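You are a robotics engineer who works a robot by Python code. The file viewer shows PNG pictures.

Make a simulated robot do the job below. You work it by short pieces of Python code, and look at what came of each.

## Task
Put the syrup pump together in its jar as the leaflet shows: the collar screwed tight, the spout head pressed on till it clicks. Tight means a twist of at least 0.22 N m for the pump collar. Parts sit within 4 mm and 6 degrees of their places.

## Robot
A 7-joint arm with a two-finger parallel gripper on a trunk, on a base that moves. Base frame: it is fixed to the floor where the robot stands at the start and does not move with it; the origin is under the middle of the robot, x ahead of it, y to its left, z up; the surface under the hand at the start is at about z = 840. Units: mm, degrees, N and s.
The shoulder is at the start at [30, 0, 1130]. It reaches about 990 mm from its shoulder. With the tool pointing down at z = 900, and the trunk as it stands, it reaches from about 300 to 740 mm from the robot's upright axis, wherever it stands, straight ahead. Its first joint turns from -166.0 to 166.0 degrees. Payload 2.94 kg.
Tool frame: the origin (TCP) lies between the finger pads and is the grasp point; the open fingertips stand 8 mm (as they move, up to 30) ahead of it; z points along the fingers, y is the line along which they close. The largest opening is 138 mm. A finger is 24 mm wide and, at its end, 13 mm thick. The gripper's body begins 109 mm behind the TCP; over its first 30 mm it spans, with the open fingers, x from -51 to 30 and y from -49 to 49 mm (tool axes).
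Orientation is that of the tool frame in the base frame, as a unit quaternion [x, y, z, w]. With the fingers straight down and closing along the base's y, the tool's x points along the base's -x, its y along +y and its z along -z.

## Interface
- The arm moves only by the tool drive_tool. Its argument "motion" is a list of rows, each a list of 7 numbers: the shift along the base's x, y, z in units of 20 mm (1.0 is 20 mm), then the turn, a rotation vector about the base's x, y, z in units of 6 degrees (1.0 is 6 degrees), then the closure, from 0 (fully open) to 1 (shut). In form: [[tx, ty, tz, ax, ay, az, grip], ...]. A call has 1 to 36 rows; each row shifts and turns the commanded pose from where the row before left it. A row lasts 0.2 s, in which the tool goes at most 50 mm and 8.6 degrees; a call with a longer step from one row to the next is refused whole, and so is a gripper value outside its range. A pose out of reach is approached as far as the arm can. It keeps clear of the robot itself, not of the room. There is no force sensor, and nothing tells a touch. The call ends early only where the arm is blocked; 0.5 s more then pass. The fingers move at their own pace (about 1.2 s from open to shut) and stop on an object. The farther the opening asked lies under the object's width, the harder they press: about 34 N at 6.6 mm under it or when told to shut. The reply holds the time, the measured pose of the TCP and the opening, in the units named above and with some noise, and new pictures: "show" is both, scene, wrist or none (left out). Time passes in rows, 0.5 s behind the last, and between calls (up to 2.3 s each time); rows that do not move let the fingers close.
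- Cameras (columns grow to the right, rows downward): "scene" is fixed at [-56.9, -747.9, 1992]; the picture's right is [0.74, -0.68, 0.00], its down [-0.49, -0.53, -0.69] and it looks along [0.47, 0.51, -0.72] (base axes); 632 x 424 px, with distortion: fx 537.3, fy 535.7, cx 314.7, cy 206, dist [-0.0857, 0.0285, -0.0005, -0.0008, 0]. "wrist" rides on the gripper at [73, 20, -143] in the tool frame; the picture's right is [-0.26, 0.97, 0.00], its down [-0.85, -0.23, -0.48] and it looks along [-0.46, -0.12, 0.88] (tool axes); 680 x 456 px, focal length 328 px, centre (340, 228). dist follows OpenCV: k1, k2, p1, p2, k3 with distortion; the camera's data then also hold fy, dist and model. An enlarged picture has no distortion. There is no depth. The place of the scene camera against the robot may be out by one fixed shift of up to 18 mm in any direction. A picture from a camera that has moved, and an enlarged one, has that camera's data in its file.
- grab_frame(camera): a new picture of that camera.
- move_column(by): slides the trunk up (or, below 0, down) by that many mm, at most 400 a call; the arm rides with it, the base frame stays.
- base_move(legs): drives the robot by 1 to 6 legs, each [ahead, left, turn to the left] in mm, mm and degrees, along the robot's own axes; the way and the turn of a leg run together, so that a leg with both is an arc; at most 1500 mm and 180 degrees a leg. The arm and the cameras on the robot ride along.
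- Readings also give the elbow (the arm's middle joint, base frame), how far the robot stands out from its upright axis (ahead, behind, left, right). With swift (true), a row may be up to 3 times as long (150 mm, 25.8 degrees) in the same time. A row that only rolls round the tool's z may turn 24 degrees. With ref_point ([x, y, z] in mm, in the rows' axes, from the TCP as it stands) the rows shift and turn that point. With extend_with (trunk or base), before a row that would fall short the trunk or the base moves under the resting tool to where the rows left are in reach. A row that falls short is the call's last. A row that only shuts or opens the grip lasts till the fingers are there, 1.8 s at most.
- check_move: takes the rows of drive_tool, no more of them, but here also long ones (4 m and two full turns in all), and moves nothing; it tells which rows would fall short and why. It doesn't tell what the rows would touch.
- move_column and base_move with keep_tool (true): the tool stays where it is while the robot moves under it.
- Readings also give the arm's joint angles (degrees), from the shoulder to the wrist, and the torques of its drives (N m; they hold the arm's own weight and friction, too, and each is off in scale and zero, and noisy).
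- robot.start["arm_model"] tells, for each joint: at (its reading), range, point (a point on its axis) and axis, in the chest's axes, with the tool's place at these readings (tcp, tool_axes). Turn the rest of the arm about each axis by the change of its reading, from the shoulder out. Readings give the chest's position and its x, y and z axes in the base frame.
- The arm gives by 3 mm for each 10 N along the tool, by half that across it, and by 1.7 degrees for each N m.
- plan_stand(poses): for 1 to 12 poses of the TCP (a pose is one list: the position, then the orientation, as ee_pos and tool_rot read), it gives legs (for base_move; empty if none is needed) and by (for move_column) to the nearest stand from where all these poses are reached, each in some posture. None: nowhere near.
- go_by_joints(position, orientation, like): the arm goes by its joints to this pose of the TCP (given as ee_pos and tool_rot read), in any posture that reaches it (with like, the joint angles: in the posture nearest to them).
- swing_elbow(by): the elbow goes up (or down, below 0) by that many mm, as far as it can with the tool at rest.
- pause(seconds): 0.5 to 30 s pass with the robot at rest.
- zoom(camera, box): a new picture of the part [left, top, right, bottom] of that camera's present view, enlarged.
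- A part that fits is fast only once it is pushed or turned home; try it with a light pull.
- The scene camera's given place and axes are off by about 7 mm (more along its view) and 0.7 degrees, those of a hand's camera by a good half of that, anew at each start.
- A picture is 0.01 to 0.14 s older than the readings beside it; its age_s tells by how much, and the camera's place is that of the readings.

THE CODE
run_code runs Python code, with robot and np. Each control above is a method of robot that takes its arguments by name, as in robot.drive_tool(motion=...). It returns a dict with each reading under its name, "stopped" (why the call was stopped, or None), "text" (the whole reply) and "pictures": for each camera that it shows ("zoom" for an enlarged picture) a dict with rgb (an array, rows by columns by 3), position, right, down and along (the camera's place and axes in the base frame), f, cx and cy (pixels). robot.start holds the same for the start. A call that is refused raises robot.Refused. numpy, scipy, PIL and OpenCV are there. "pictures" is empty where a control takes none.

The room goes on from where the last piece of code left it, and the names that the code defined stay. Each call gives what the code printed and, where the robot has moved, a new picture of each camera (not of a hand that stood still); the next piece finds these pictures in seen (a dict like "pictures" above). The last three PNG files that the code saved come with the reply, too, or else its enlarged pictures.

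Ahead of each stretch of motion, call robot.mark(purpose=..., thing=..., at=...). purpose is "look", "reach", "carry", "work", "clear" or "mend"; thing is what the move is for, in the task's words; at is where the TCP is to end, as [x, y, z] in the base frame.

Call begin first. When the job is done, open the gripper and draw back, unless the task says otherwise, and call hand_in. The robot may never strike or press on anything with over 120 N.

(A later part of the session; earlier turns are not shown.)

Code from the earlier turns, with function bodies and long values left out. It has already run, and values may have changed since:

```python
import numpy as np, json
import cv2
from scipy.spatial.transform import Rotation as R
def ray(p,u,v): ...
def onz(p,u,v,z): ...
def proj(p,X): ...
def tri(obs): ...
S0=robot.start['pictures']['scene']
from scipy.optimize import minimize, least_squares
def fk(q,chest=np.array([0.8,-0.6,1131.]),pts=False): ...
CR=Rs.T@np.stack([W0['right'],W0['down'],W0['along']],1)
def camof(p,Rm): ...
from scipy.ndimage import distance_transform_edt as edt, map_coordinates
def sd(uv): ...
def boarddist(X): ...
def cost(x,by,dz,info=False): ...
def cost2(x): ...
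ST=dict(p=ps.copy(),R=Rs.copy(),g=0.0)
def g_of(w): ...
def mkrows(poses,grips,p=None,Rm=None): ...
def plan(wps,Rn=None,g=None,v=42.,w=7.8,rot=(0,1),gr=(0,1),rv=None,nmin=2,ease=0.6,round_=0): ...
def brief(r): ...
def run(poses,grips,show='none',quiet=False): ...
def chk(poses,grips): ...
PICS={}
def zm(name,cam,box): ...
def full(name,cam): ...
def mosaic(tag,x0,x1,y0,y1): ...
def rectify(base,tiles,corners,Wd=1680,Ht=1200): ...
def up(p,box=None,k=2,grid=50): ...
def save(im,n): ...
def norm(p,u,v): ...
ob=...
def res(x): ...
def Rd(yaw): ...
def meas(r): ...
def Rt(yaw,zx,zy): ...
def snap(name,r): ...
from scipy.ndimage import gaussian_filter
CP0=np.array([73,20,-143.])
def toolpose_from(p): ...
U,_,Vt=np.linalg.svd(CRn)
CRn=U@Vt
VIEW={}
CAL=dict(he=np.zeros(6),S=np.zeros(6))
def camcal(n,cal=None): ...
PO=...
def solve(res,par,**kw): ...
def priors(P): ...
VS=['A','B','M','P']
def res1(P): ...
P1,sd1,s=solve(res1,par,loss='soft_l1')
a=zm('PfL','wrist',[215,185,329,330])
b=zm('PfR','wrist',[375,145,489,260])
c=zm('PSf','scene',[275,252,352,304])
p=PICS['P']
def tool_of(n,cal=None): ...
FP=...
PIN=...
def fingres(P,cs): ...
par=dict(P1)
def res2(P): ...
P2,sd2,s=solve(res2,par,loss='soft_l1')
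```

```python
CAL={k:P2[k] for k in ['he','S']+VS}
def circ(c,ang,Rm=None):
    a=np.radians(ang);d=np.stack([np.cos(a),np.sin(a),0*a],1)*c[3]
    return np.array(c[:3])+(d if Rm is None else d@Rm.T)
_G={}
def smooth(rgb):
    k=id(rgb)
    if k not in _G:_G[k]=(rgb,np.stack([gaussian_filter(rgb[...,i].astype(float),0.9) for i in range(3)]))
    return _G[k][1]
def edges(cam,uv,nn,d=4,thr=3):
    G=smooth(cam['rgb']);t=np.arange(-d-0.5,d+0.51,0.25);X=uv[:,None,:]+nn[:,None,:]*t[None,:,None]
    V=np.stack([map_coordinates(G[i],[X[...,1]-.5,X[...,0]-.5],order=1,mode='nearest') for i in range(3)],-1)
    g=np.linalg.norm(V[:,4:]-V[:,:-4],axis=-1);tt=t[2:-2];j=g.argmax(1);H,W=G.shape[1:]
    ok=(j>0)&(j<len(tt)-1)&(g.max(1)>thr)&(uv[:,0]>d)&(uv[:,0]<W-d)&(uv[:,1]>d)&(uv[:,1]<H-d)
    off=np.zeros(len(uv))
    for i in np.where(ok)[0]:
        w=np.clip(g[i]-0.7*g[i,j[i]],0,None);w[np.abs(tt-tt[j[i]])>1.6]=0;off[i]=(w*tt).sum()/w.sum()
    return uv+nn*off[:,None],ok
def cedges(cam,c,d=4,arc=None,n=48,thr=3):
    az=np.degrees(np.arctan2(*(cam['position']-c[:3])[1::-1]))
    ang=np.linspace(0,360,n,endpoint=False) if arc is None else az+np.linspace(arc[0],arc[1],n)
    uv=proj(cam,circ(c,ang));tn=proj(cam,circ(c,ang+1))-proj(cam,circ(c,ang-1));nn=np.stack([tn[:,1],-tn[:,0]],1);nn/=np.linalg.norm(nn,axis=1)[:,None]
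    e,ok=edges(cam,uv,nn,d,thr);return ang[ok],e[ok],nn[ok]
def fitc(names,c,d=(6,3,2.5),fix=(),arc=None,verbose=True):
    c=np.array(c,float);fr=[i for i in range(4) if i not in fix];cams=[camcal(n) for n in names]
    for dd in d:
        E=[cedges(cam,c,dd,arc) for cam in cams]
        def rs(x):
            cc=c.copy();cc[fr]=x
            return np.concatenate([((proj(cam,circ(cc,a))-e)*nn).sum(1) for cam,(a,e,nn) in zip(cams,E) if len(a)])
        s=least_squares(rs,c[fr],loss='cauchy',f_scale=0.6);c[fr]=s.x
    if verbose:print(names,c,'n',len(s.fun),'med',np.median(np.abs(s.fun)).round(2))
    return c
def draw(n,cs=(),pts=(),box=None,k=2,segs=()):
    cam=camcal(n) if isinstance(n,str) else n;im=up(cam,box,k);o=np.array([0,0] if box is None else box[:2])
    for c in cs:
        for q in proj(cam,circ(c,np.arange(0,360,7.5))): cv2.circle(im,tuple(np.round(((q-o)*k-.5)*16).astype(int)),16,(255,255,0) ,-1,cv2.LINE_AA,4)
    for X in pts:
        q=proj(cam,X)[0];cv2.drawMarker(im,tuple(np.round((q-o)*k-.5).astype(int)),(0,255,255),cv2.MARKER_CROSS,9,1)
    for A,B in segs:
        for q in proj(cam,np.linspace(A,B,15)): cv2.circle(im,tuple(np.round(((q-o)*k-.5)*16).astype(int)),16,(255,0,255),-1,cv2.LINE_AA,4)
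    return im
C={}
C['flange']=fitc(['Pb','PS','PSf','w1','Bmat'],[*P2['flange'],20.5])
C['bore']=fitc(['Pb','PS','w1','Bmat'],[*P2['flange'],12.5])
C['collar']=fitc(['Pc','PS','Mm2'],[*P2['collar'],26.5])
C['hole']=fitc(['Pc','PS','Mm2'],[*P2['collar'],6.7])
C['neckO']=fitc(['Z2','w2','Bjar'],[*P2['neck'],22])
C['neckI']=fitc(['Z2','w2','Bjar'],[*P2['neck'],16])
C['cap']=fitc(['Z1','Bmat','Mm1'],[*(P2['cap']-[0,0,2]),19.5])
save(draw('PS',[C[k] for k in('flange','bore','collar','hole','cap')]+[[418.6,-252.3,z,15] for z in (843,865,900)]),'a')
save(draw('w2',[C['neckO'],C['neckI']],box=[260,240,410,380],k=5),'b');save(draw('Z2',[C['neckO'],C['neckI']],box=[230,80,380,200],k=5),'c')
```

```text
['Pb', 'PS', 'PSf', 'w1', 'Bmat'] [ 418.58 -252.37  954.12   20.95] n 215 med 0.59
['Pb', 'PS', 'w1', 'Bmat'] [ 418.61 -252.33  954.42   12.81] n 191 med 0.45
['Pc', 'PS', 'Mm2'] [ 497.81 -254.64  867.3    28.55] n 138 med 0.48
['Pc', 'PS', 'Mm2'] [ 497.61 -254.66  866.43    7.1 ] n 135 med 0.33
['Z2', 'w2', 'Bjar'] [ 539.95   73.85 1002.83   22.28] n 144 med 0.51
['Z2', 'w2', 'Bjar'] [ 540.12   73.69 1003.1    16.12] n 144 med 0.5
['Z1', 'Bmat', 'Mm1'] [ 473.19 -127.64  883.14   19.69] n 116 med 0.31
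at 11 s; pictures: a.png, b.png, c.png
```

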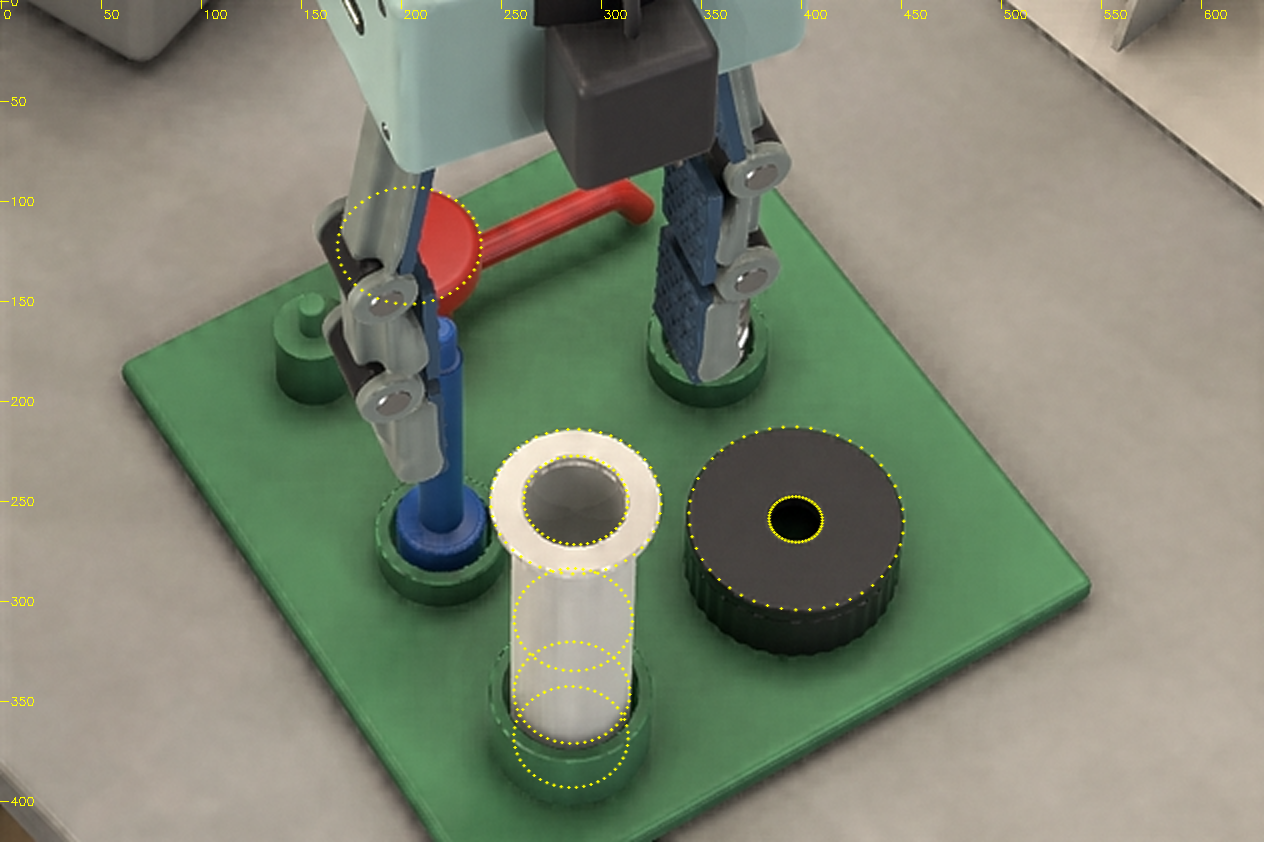

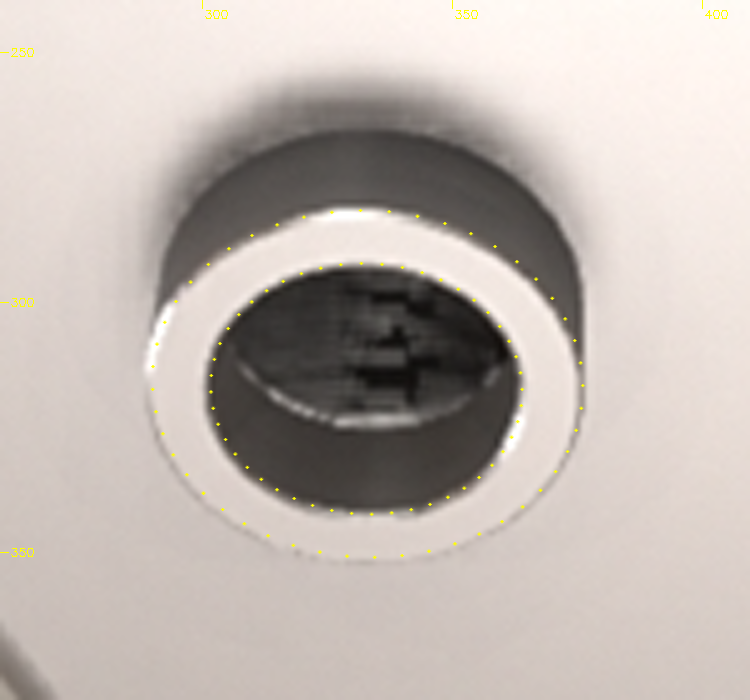

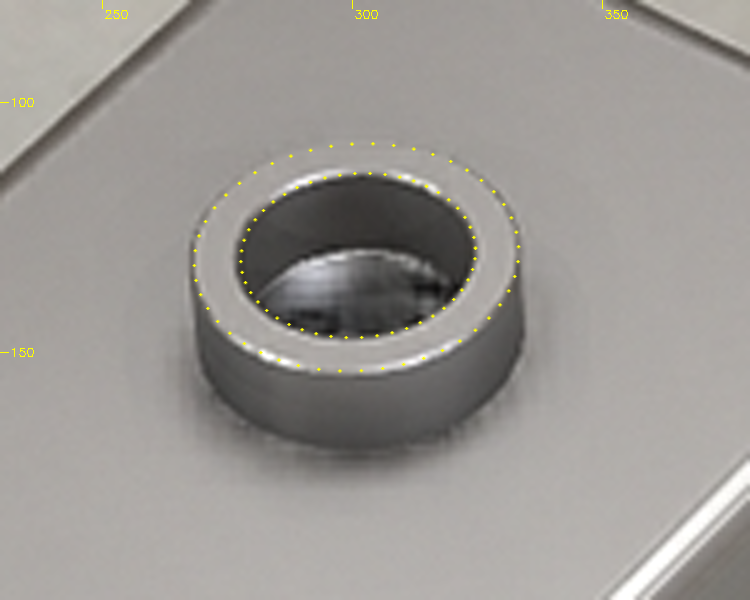

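```python
def tipz(w): return 30-(72-np.sqrt(72**2-((w-34.7)/2)**2))
def snap(name,r):
    p=full(name,'wrist');p['ee'],p['Rm']=meas(r);p['q']=r['joint angles'];p['cmd']=(ST['p'].copy(),ST['R'].copy());p['w']=r['width'];VIEW[name]=name
    t,Rm=tool_of(name);print(name,'tool',t,'-cmd',t-ST['p'],'ee-tool',p['ee']-t,'rot',R.from_matrix(Rm@ST['R'].T).as_rotvec(degrees=True))
    return t,Rm
def zat(name,cam,X,half,view=None):
    base=camcal(S0 if cam=='scene' else full('_w','wrist'));u,v=proj(base,X)[0];W,H=(632,424) if cam=='scene' else (680,456)
    hv=half*H/W;u=np.clip(u,half,W-half);v=np.clip(v,hv,H-hv)
    zm(name,cam,[u-half,v-hv,u+half,v+hv]);VIEW[name]='S' if cam=='scene' else view;return PICS[name]
robot.mark(purpose='reach',thing='pump body',at=[418,-252,976.5])
r=run(*plan([[417.3,-252,1005],[417.6,-252.1,976.5]],g=g_of(56),v=18))
t,Rm=snap('G1',r)
zat('G1w','wrist',C['flange'][:3],90,'G1');zat('G1s','scene',C['flange'][:3],50)
c=fitc(['G1w'],C['flange'],fix=(2,3),arc=(-60,60));print('flange in tool',Rm.T@(c[:3]-t))
def padsegs(t,Rm,w):
    z=tipz(w);S=[]
    for b in(-1,1):
        S+=[(t+Rm@[-12,b*w/2,z],t+Rm@[12,b*w/2,z])]+[(t+Rm@[a,b*w/2,z],t+Rm@[a,b*(w/2+1.4),z-32]) for a in(-12,12)]
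    return S
save(draw('G1w',[C['flange'],C['bore']],segs=padsegs(t,Rm,r['width'])),'a');save(draw('G1s',[C['flange']],segs=padsegs(t,Rm,r['width'])),'b')
```

```text
stopped None t 12.6 pos [ 417.2 -251.7  977.6] cmd [ 417.6 -252.1  976.5] w 56.5 rot err [ 0.23 -0.12  0.21] 
 q [14.9, 35.6, -22.8, 110.1, 21.7, 38.5, 58.7] tau [0.86, -13.92, -1.92, -6.72, 0.03, -0.13, -0.11]
G1 tool [ 417.03 -253.06  977.09] -cmd [-0.57 -0.96  0.59] ee-tool [0.17 1.36 0.51] rot [ 0.2  -0.12  0.26]
['G1w'] [ 418.37 -253.3   954.12   20.95] n 41 med 0.32
flange in tool [ 0.14  1.32 22.97]
at 13 s; pictures: scene, wrist, a.png, b.png
```

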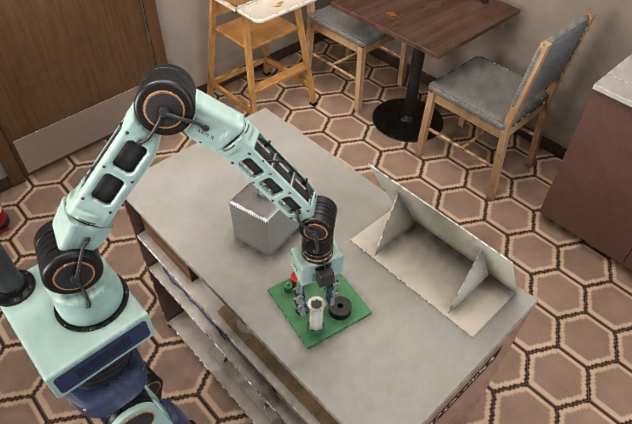

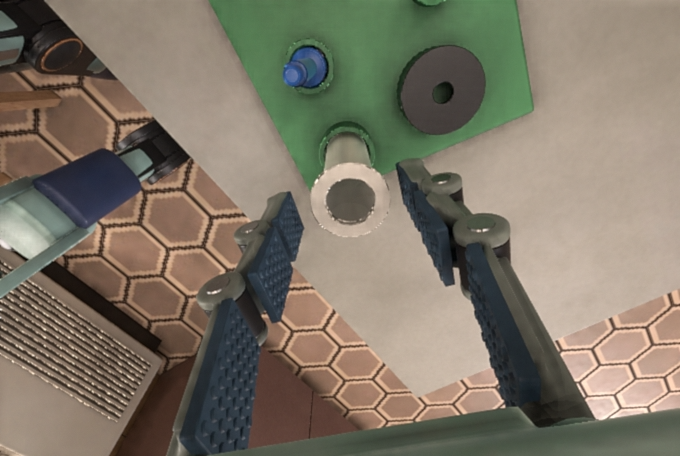

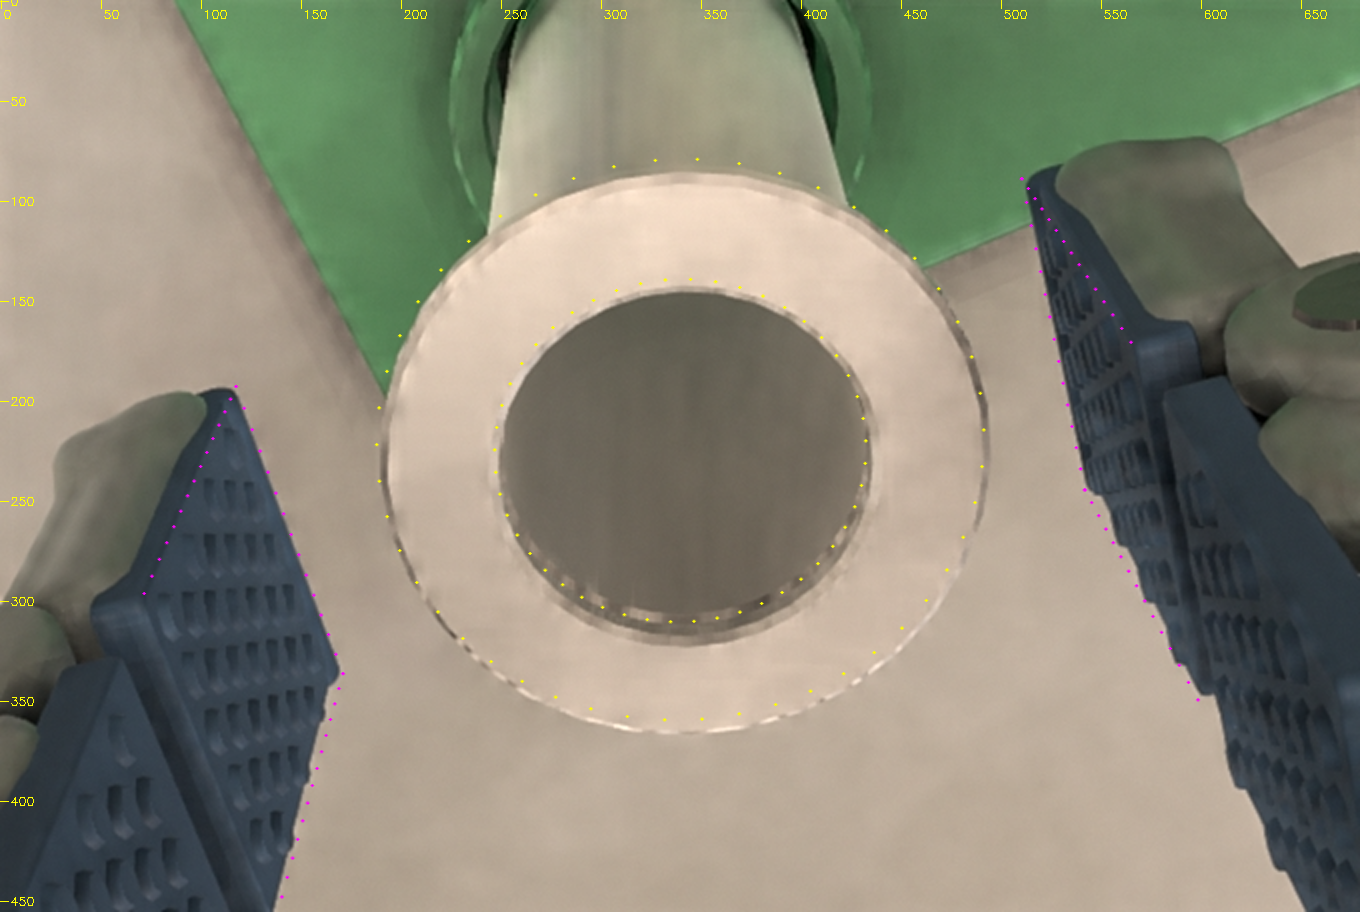

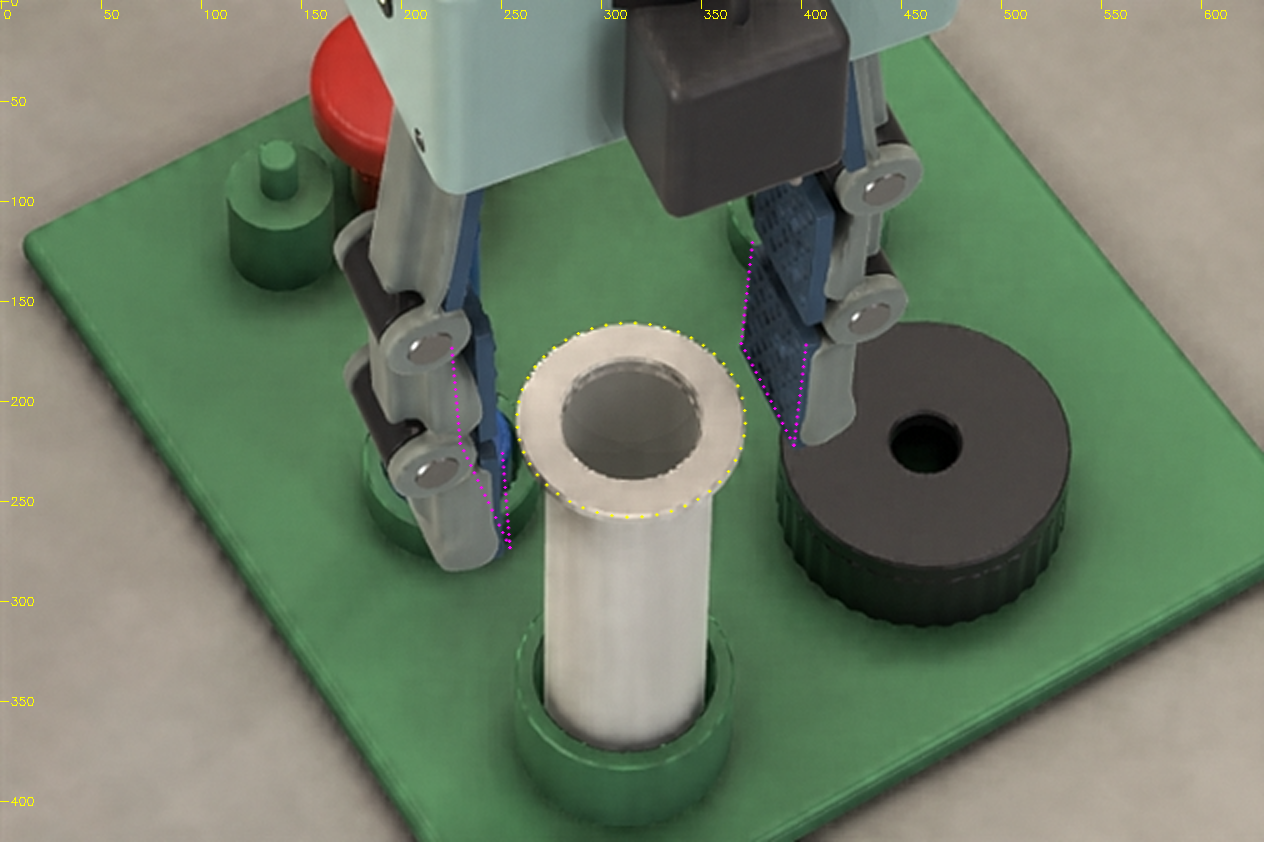

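```python
def grip(w,pre=None,quiet=False):
    po=[];gs=[]
    if pre is not None: po.append((ST['p']+np.array(pre[0]),ST['R']));gs.append(g_of(pre[1]))
    po.append((po[-1][0] if po else ST['p'],ST['R']));gs.append(g_of(w))
    return run(po,gs,quiet=quiet)
r=grip(36,pre=([1.2,-0.45,-0.6],49))
t,Rm=snap('G2',r);zat('G2w','wrist',C['flange'][:3],90,'G2');zat('G2s','scene',C['flange'][:3]-[0,0,30],50)
c=fitc(['G2w'],C['flange']+[0,-.5,0,0],fix=(2,3),arc=(-60,60));print('flange in tool',Rm.T@(c[:3]-t))
save(draw('G2w',[c],segs=padsegs(t,Rm,r['width'])),'a');save(draw('G2s',[C['flange']],segs=padsegs(t,Rm,r['width'])),'b')
if 37.5<r['width']<43.5:
    robot.mark(purpose='carry',thing='pump body',at=[540,74,1150])
    p0=ST['p'].copy()
    r=run(*plan([p0+[0,0,30],p0+[1,2,105],[445,-185,1150],[520,20,1172],[540,73.8,1152]],v=36,ease=0.8))
    t,Rm=snap('H1',r)
```

```text
stopped None t 13.5 pos [ 419.1 -253.   977.4] cmd [ 418.8  -252.55  975.9 ] w 41.2 rot err [ 0.29 -0.22  0.21] 
 q [14.9, 35.9, -22.8, 109.7, 21.8, 38.6, 58.7] tau [0.73, -13.08, -2.04, -7.27, -0.05, 0.06, -0.05]
G2 tool [ 419.27 -253.16  976.44] -cmd [ 0.47 -0.61  0.54] ee-tool [-0.17  0.16  0.96] rot [ 0.21 -0.05  0.3 ]
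['G2w'] [ 419.05 -253.52  954.12   20.95] n 43 med 0.31
flange in tool [-0.5  -0.07 22.31]
stopped None t 18.1 pos [ 540.4   75.8 1152.1] cmd [ 540.    73.8 1152. ] w 40.3 rot err [ 0.23 -0.12  0.21] 
 q [-22.5, 26.1, -19.2, 89.8, 9.4, 65.5, 110.9] tau [0.94, -14.2, -1.41, -9.4, 0.05, -0.15, -0.11]
H1 tool [ 539.81   73.15 1151.48] -cmd [-0.19 -0.65 -0.52] ee-tool [0.59 2.65 0.62] rot [ 0.14 -0.09  0.32]
at 18 s; pictures: scene, wrist, a.png, b.png
```

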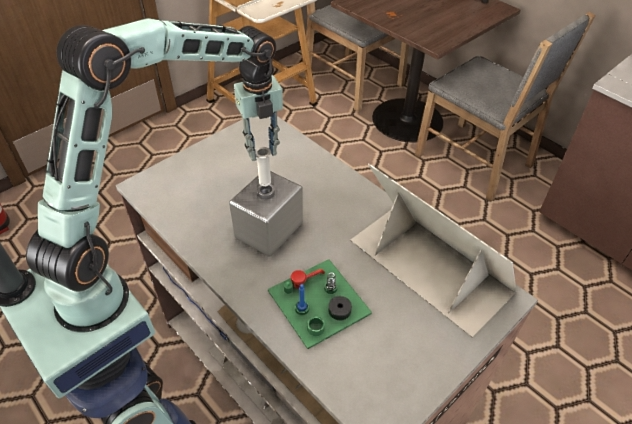

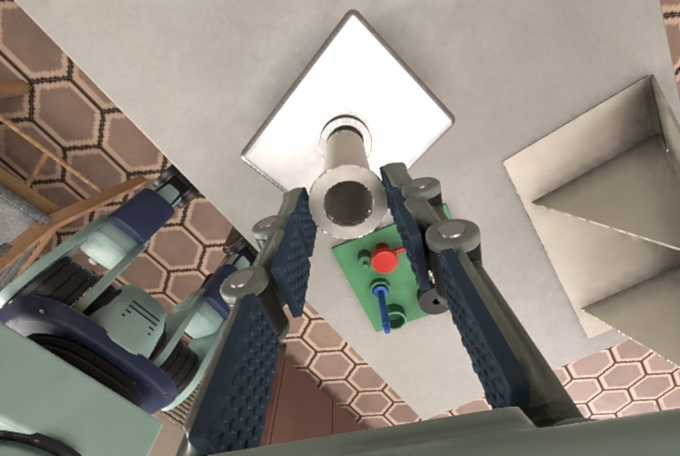

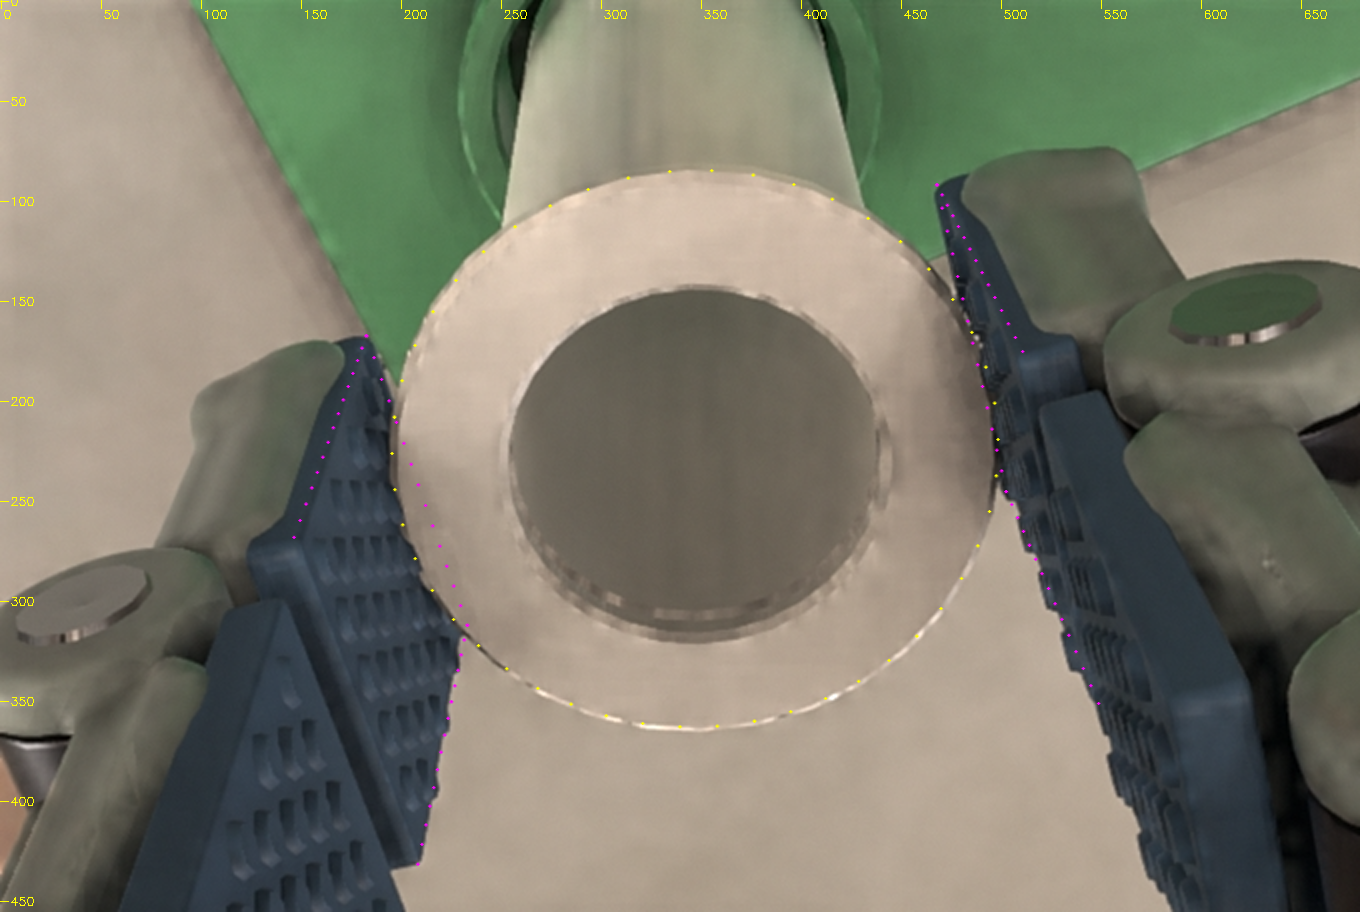

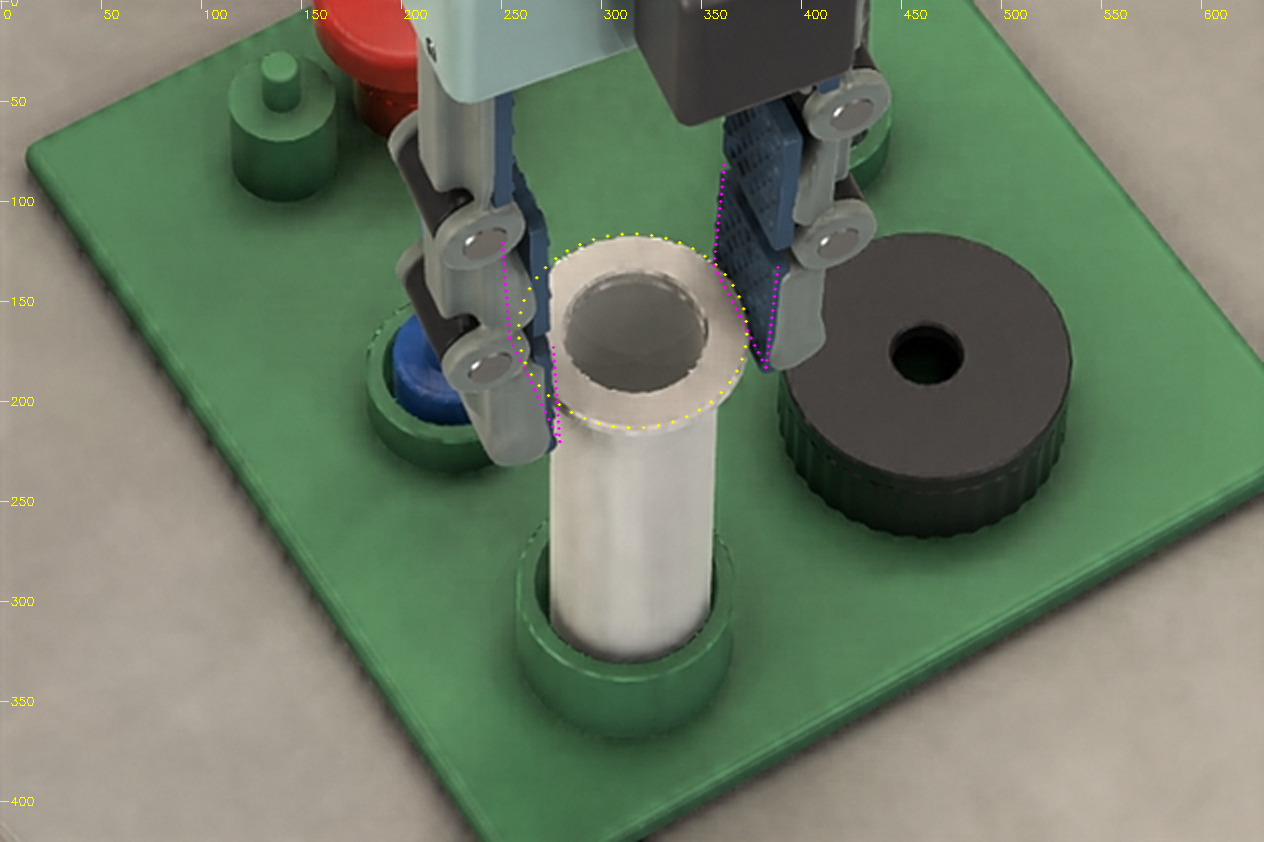

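```python
N=C['neckI'][:3].copy()
zat('H1w','wrist',N+[0,0,15],60,'H1');zat('H1f','wrist',t+Rm@[0,0,22],70,'H1');zat('H1s','scene',N+[0,0,60],53)
fl=np.r_[t+Rm@[-0.5,0,22.3],20.95]
fl=fitc(['H1f','H1s'],fl,fix=(3,),arc=(-60,60));print('flange in tool',Rm.T@(fl[:3]-t))
bt=[[fl[0],fl[1],fl[2]-z,15.3] for z in(50,103,110.5)]
save(draw('H1w',[C['neckO'],C['neckI']]+bt[1:2]),'a');save(draw('H1s',[C['neckO'],C['neckI'],fl]+bt[1:2],box=[216,60,416,400],k=3),'b')
zat('H1m','wrist',[480,-190,880],70,'H1');save(draw('H1m',[C['cap'],C['collar']],pts=[P2[k] for k in('tip','peg','m1','m4','m2')]),'c')
```

```text
['H1f', 'H1s'] [ 539.97   73.52 1131.85   20.95] n 81 med 0.62
flange in tool [ 0.35  0.02 19.63]
at 18 s; pictures: a.png, b.png, c.png
```

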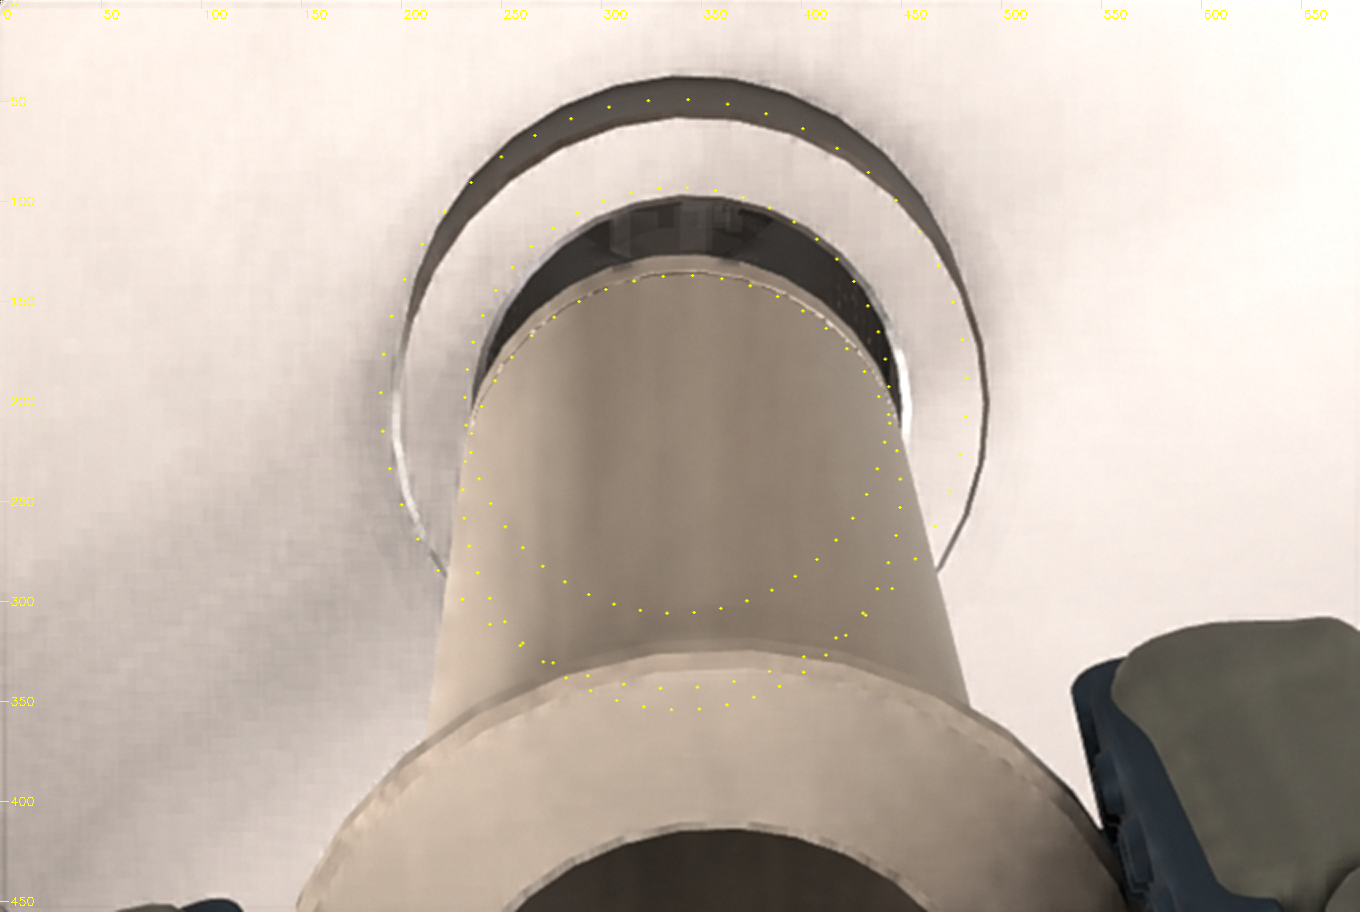

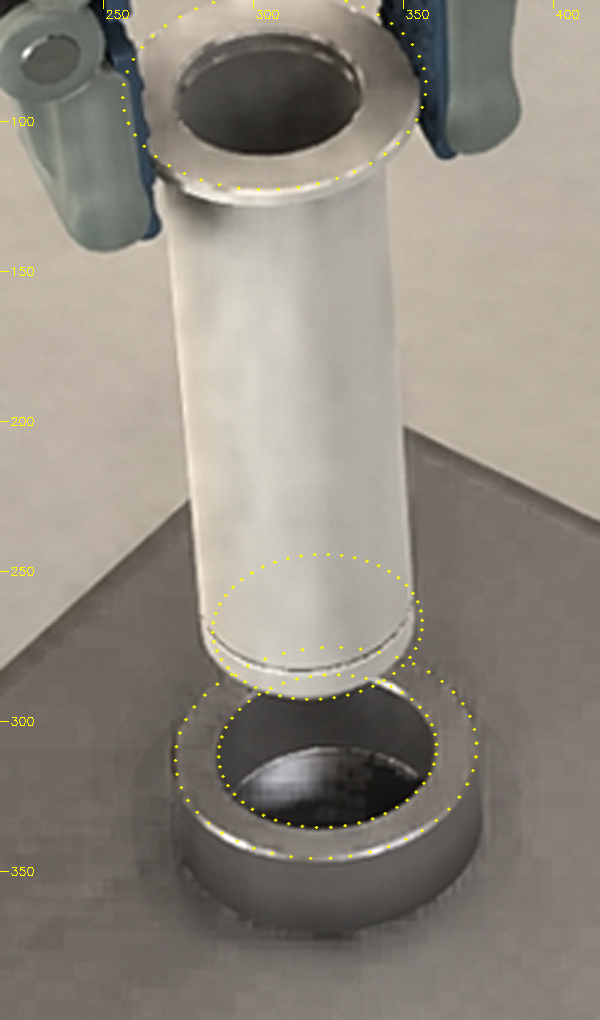

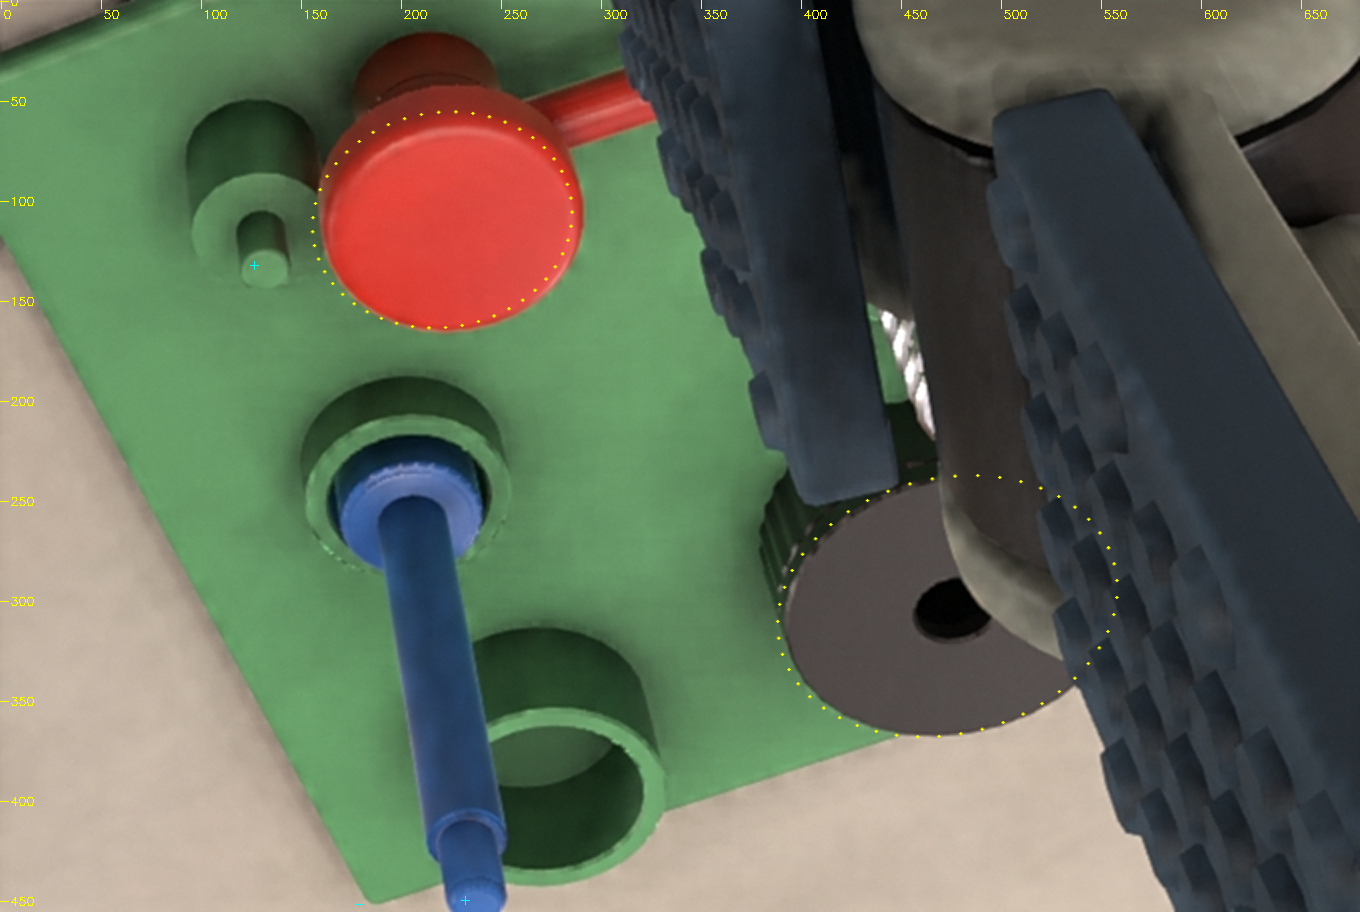

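```python
def joint(views,circs,cobs,pobs=(),ds=(7,4,2.5),fixr=(),pri={},sig=(0.8,0.1),extra=None):
    """views: view corrections to fit; circs: free circles; cobs (picture,key,arc); pobs (picture,X,u,v)"""
    par={v:CAL.get(v,np.zeros(6)) for v in views};par.update({k:np.array(c,float) for k,c in circs.items()})
    names=sorted({o[0] for o in cobs}|{o[0] for o in pobs})
    for d in ds:
        cal={**CAL,**par};cs={n:camcal(n,cal) for n in names}
        E=[cedges(cs[n],par.get(k,C.get(k)),d,arc,n=32) for n,k,arc in cobs]
        def rs(P):
            cal={**CAL,**P};cs={n:camcal(n,cal) for n in names};e=[]
            for v in views:e+=[P[v][:3]/sig[0],P[v][3:]/sig[1]]
            for k in fixr:e.append([(P[k][3]-circs[k][3])/0.02])
            for k,sg in pri.items():e.append((P[k]-np.array(circs[k]))/np.array(sg))
            for (n,k,arc),(a,x,nn) in zip(cobs,E):
                if len(a):e.append(((proj(cs[n],circ(P.get(k,C.get(k)),a))-x)*nn).sum(1)/1.2)
            for n,X,u,v in pobs:e.append((proj(cs[n],X)[0]-[u,v])/1.2)
            if extra:e+=extra(P,cs)
            return np.concatenate(e)
        par,sd,s=solve(rs,par,loss='soft_l1',f_scale=0.7)
    for k in par:print(k,par[k],'sd',sd[k])
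    cal={**CAL,**par}
    print([(n,k,len(a),float(np.median(np.abs(((proj(camcal(n,cal),circ(par.get(k,C.get(k)),a))-x)*nn).sum(1))).round(2)) if len(a) else None) for (n,k,arc),(a,x,nn) in zip(cobs,E)])
    for v in views:CAL[v]=par[v]
    for k in circs:C[k]=par[k]
    return par
CAL['H1']=np.array([-1.1,0.6,0,0,0,0])
zat('H1s2','scene',N+[0,0,15],53)
joint(['H1'],{'neckI':C['neckI'],'ring':[538.5,74.3,1028.5,15.3]},
  [('H1w','neckI',(-70,70)),('H1s','neckI',(-110,110)),('Z2','neckI',None),('w2','neckI',None),('Bjar','neckI',None),('H1w','ring',(-60,60)),('H1s','ring',(-75,75)),('H1m','collar',(200,330))],
  [('H1m',P2['peg'],132,134),('H1m',P2['tip'],237.5,450.5),('H1m',P2['m4'],184,452)],ds=(4,3,2.5))
save(draw('H1w',[C['neckO'],C['neckI'],C['ring']],box=[170,20,520,320],k=3),'a');save(draw('H1s',[C['neckO'],C['neckI'],C['ring']],box=[250,220,400,380],k=5),'b')
print(tool_of('H1')[0]-ST['p'])
```

```text
H1 [-0.59  1.5   0.36 -0.02  0.05 -0.01] sd [0.46 0.34 0.7  0.07 0.09 0.05]
neckI [ 539.94   73.68 1003.13   16.22] sd [0.15 0.13 0.2  0.08]
ring [ 539.08   74.53 1030.11   16.1 ] sd [0.19 0.22 0.48 0.22]
[('H1w', 'neckI', 28, 0.38), ('H1s', 'neckI', 32, 0.34), ('Z2', 'neckI', 32, 0.27), ('w2', 'neckI', 32, 0.7), ('Bjar', 'neckI', 32, 0.72), ('H1w', 'ring', 26, 0.59), ('H1s', 'ring', 32, 0.54), ('H1m', 'collar', 18, 1.01)]
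[-0.91  0.81 -0.1 ]
at 18 s; pictures: a.png, b.png
```

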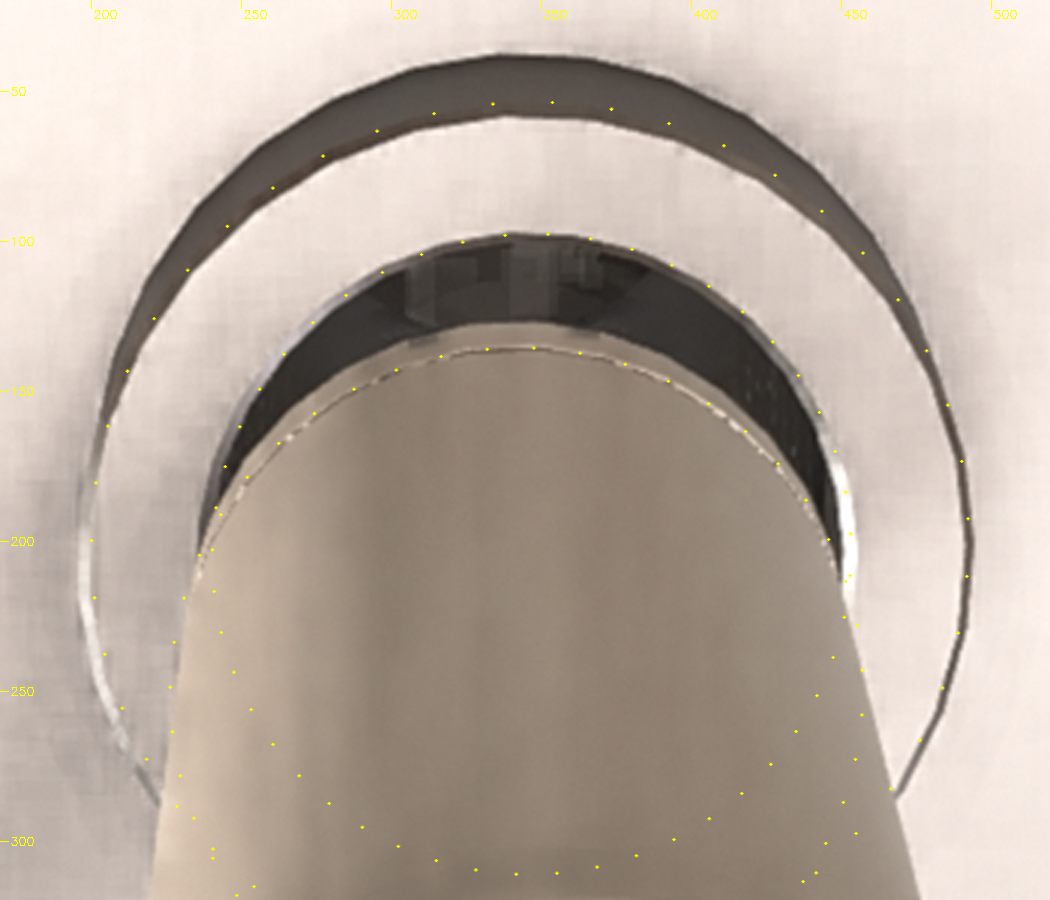

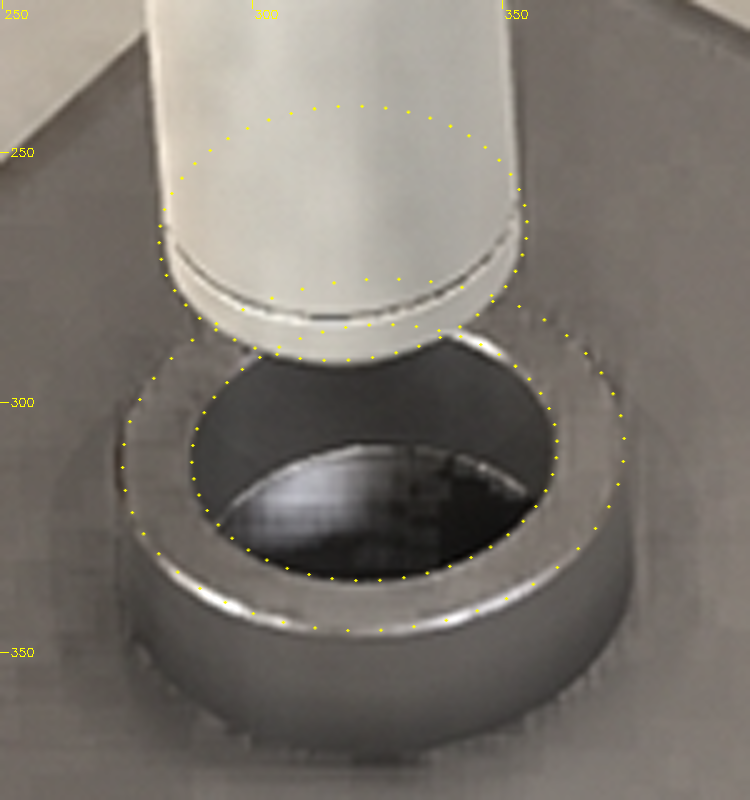

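```python
def dark(cam,c,arc,d=2.5,n=25,sign=1):
    az=np.degrees(np.arctan2(*(cam['position']-c[:3])[1::-1]));ang=az+np.linspace(*arc,n)
    uv=proj(cam,circ(c,ang));tn=proj(cam,circ(c,ang+1))-proj(cam,circ(c,ang-1));nn=np.stack([tn[:,1],-tn[:,0]],1);nn/=np.linalg.norm(nn,axis=1)[:,None]
    G=gaussian_filter(cam['rgb'].astype(float).mean(2),0.7);t=np.arange(-d,d+.01,.1);X=uv[:,None]+nn[:,None]*t[None,:,None]
    V=map_coordinates(G,[X[...,1]-.5,X[...,0]-.5],order=3)
    return ang,uv+nn*t[(sign*V).argmin(1)][:,None],nn
c=np.array([539.8,75.6,1035.,15.5]);cs_=camcal('H1s');cw=camcal('H1w')
for it in range(3):
    E=[(cs_,dark(cs_,c,(-70,70))),(cw,cedges(cw,c,3,(-60,60)))]
    s=least_squares(lambda x:np.r_[np.concatenate([((proj(cam,circ(x,a))-e)*nn).sum(1) for cam,(a,e,nn) in E]),(x[3]-15.45)/0.1],c,loss='soft_l1',f_scale=.5);c=s.x;print(c,np.median(np.abs(s.fun)))
t,Rm=tool_of('H1');print('ring in tool',Rm.T@(c[:3]-t),'offset to neck',c[:2]-C['neckI'][:2])
fl=fitc(['H1f','H1s'],np.r_[t+Rm@[-0.5,0,22.3],20.95],fix=(3,),arc=(-60,60));print(Rm.T@(fl[:3]-t))
bo=fitc(['H1f','H1s'],np.r_[t+Rm@[-0.5,0,22.3],12.8]);print(Rm.T@(bo[:3]-t))
save(draw('H1w',[C['neckI'],c],box=[170,20,520,320],k=3),'a');save(draw('H1s',[C['neckI'],c,fl],box=[240,40,400,380],k=3),'b')
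```

```text
[ 539.73   75.72 1033.51   15.42] 0.32070622879825583
[ 539.74   75.7  1033.59   15.49] 0.3334873310925969
[ 539.72   75.71 1033.6    15.5 ] 0.3361185016765522
ring in tool [  0.97   0.22 118.29] offset to neck [-0.22  2.03]
['H1f', 'H1s'] [ 539.21   74.73 1131.54   20.95] n 81 med 0.26
[ 0.11  0.07 20.36]
['H1f', 'H1s'] [ 539.14   74.6  1130.75   12.79] n 96 med 0.36
[-0.04  0.04 21.15]
at 18 s; pictures: a.png, b.png
```

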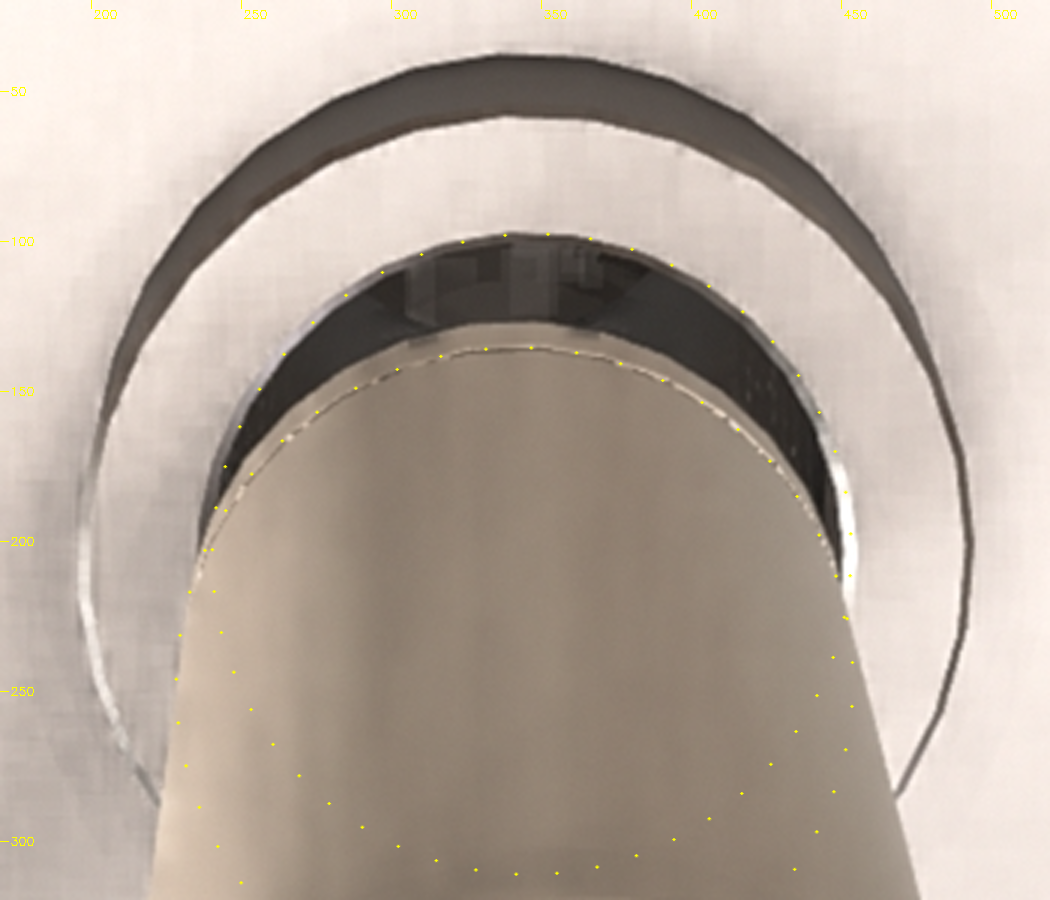

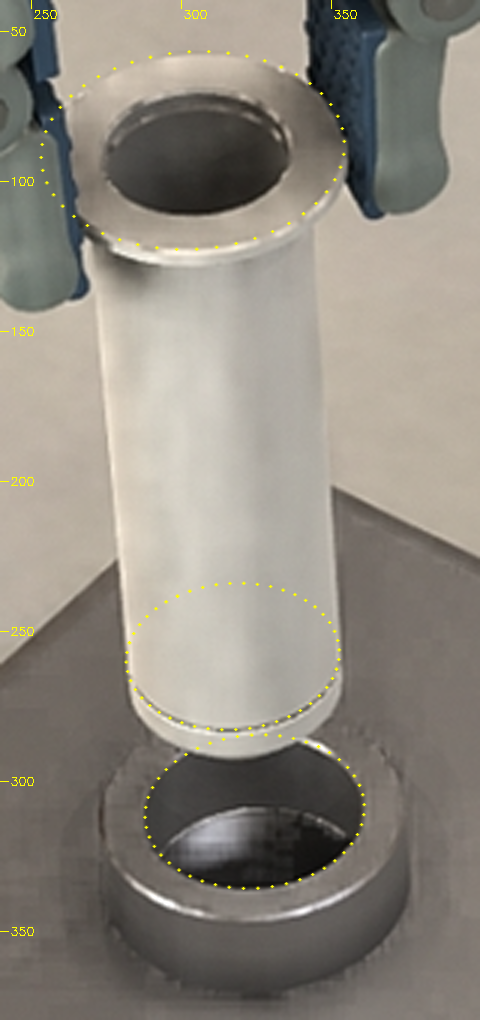

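```python
robot.mark(purpose='carry',thing='pump body',at=[540.7,72.7,1034.5])
p0=ST['p'].copy()
r=run(*plan([p0+[0.2,-1.9,-10],p0+[0.25,-2.0,-25],p0+[0.3,-1.9,-45]],v=9))
t,Rm=snap('H2',r);zat('H2f','wrist',t+Rm@[0,0,35],80,'H2');zat('H2s','scene',N+[0,0,45],53)
bo2=fitc(['H2f'],np.r_[t+Rm@[0,0,21.2],12.8],fix=(3,));print(Rm.T@(bo2[:3]-t))
save(draw('H2f',[C['neckI'],bo2]),'a');save(draw('H2s',[C['neckI'],bo2],box=[216,60,416,400],k=3),'b')
```

```text
stopped None t 19.9 pos [ 541.    73.6 1108.3] cmd [ 540.3   71.9 1107. ] w 40.3 rot err [ 0.29 -0.22  0.21] 
 q [-21.8, 28.9, -18.6, 93.5, 10.6, 59.2, 109.7] tau [0.76, -13.76, -1.62, -9.49, -0.05, -0.13, -0.09]
H2 tool [ 539.34   72.27 1106.86] -cmd [-0.96  0.37 -0.14] ee-tool [1.66 1.33 1.44] rot [ 0.15 -0.1   0.32]
['H2f'] [ 539.4    72.3  1085.79   12.8 ] n 48 med 0.19
[-0.02  0.03 21.07]
at 20 s; pictures: scene, wrist, a.png, b.png
```

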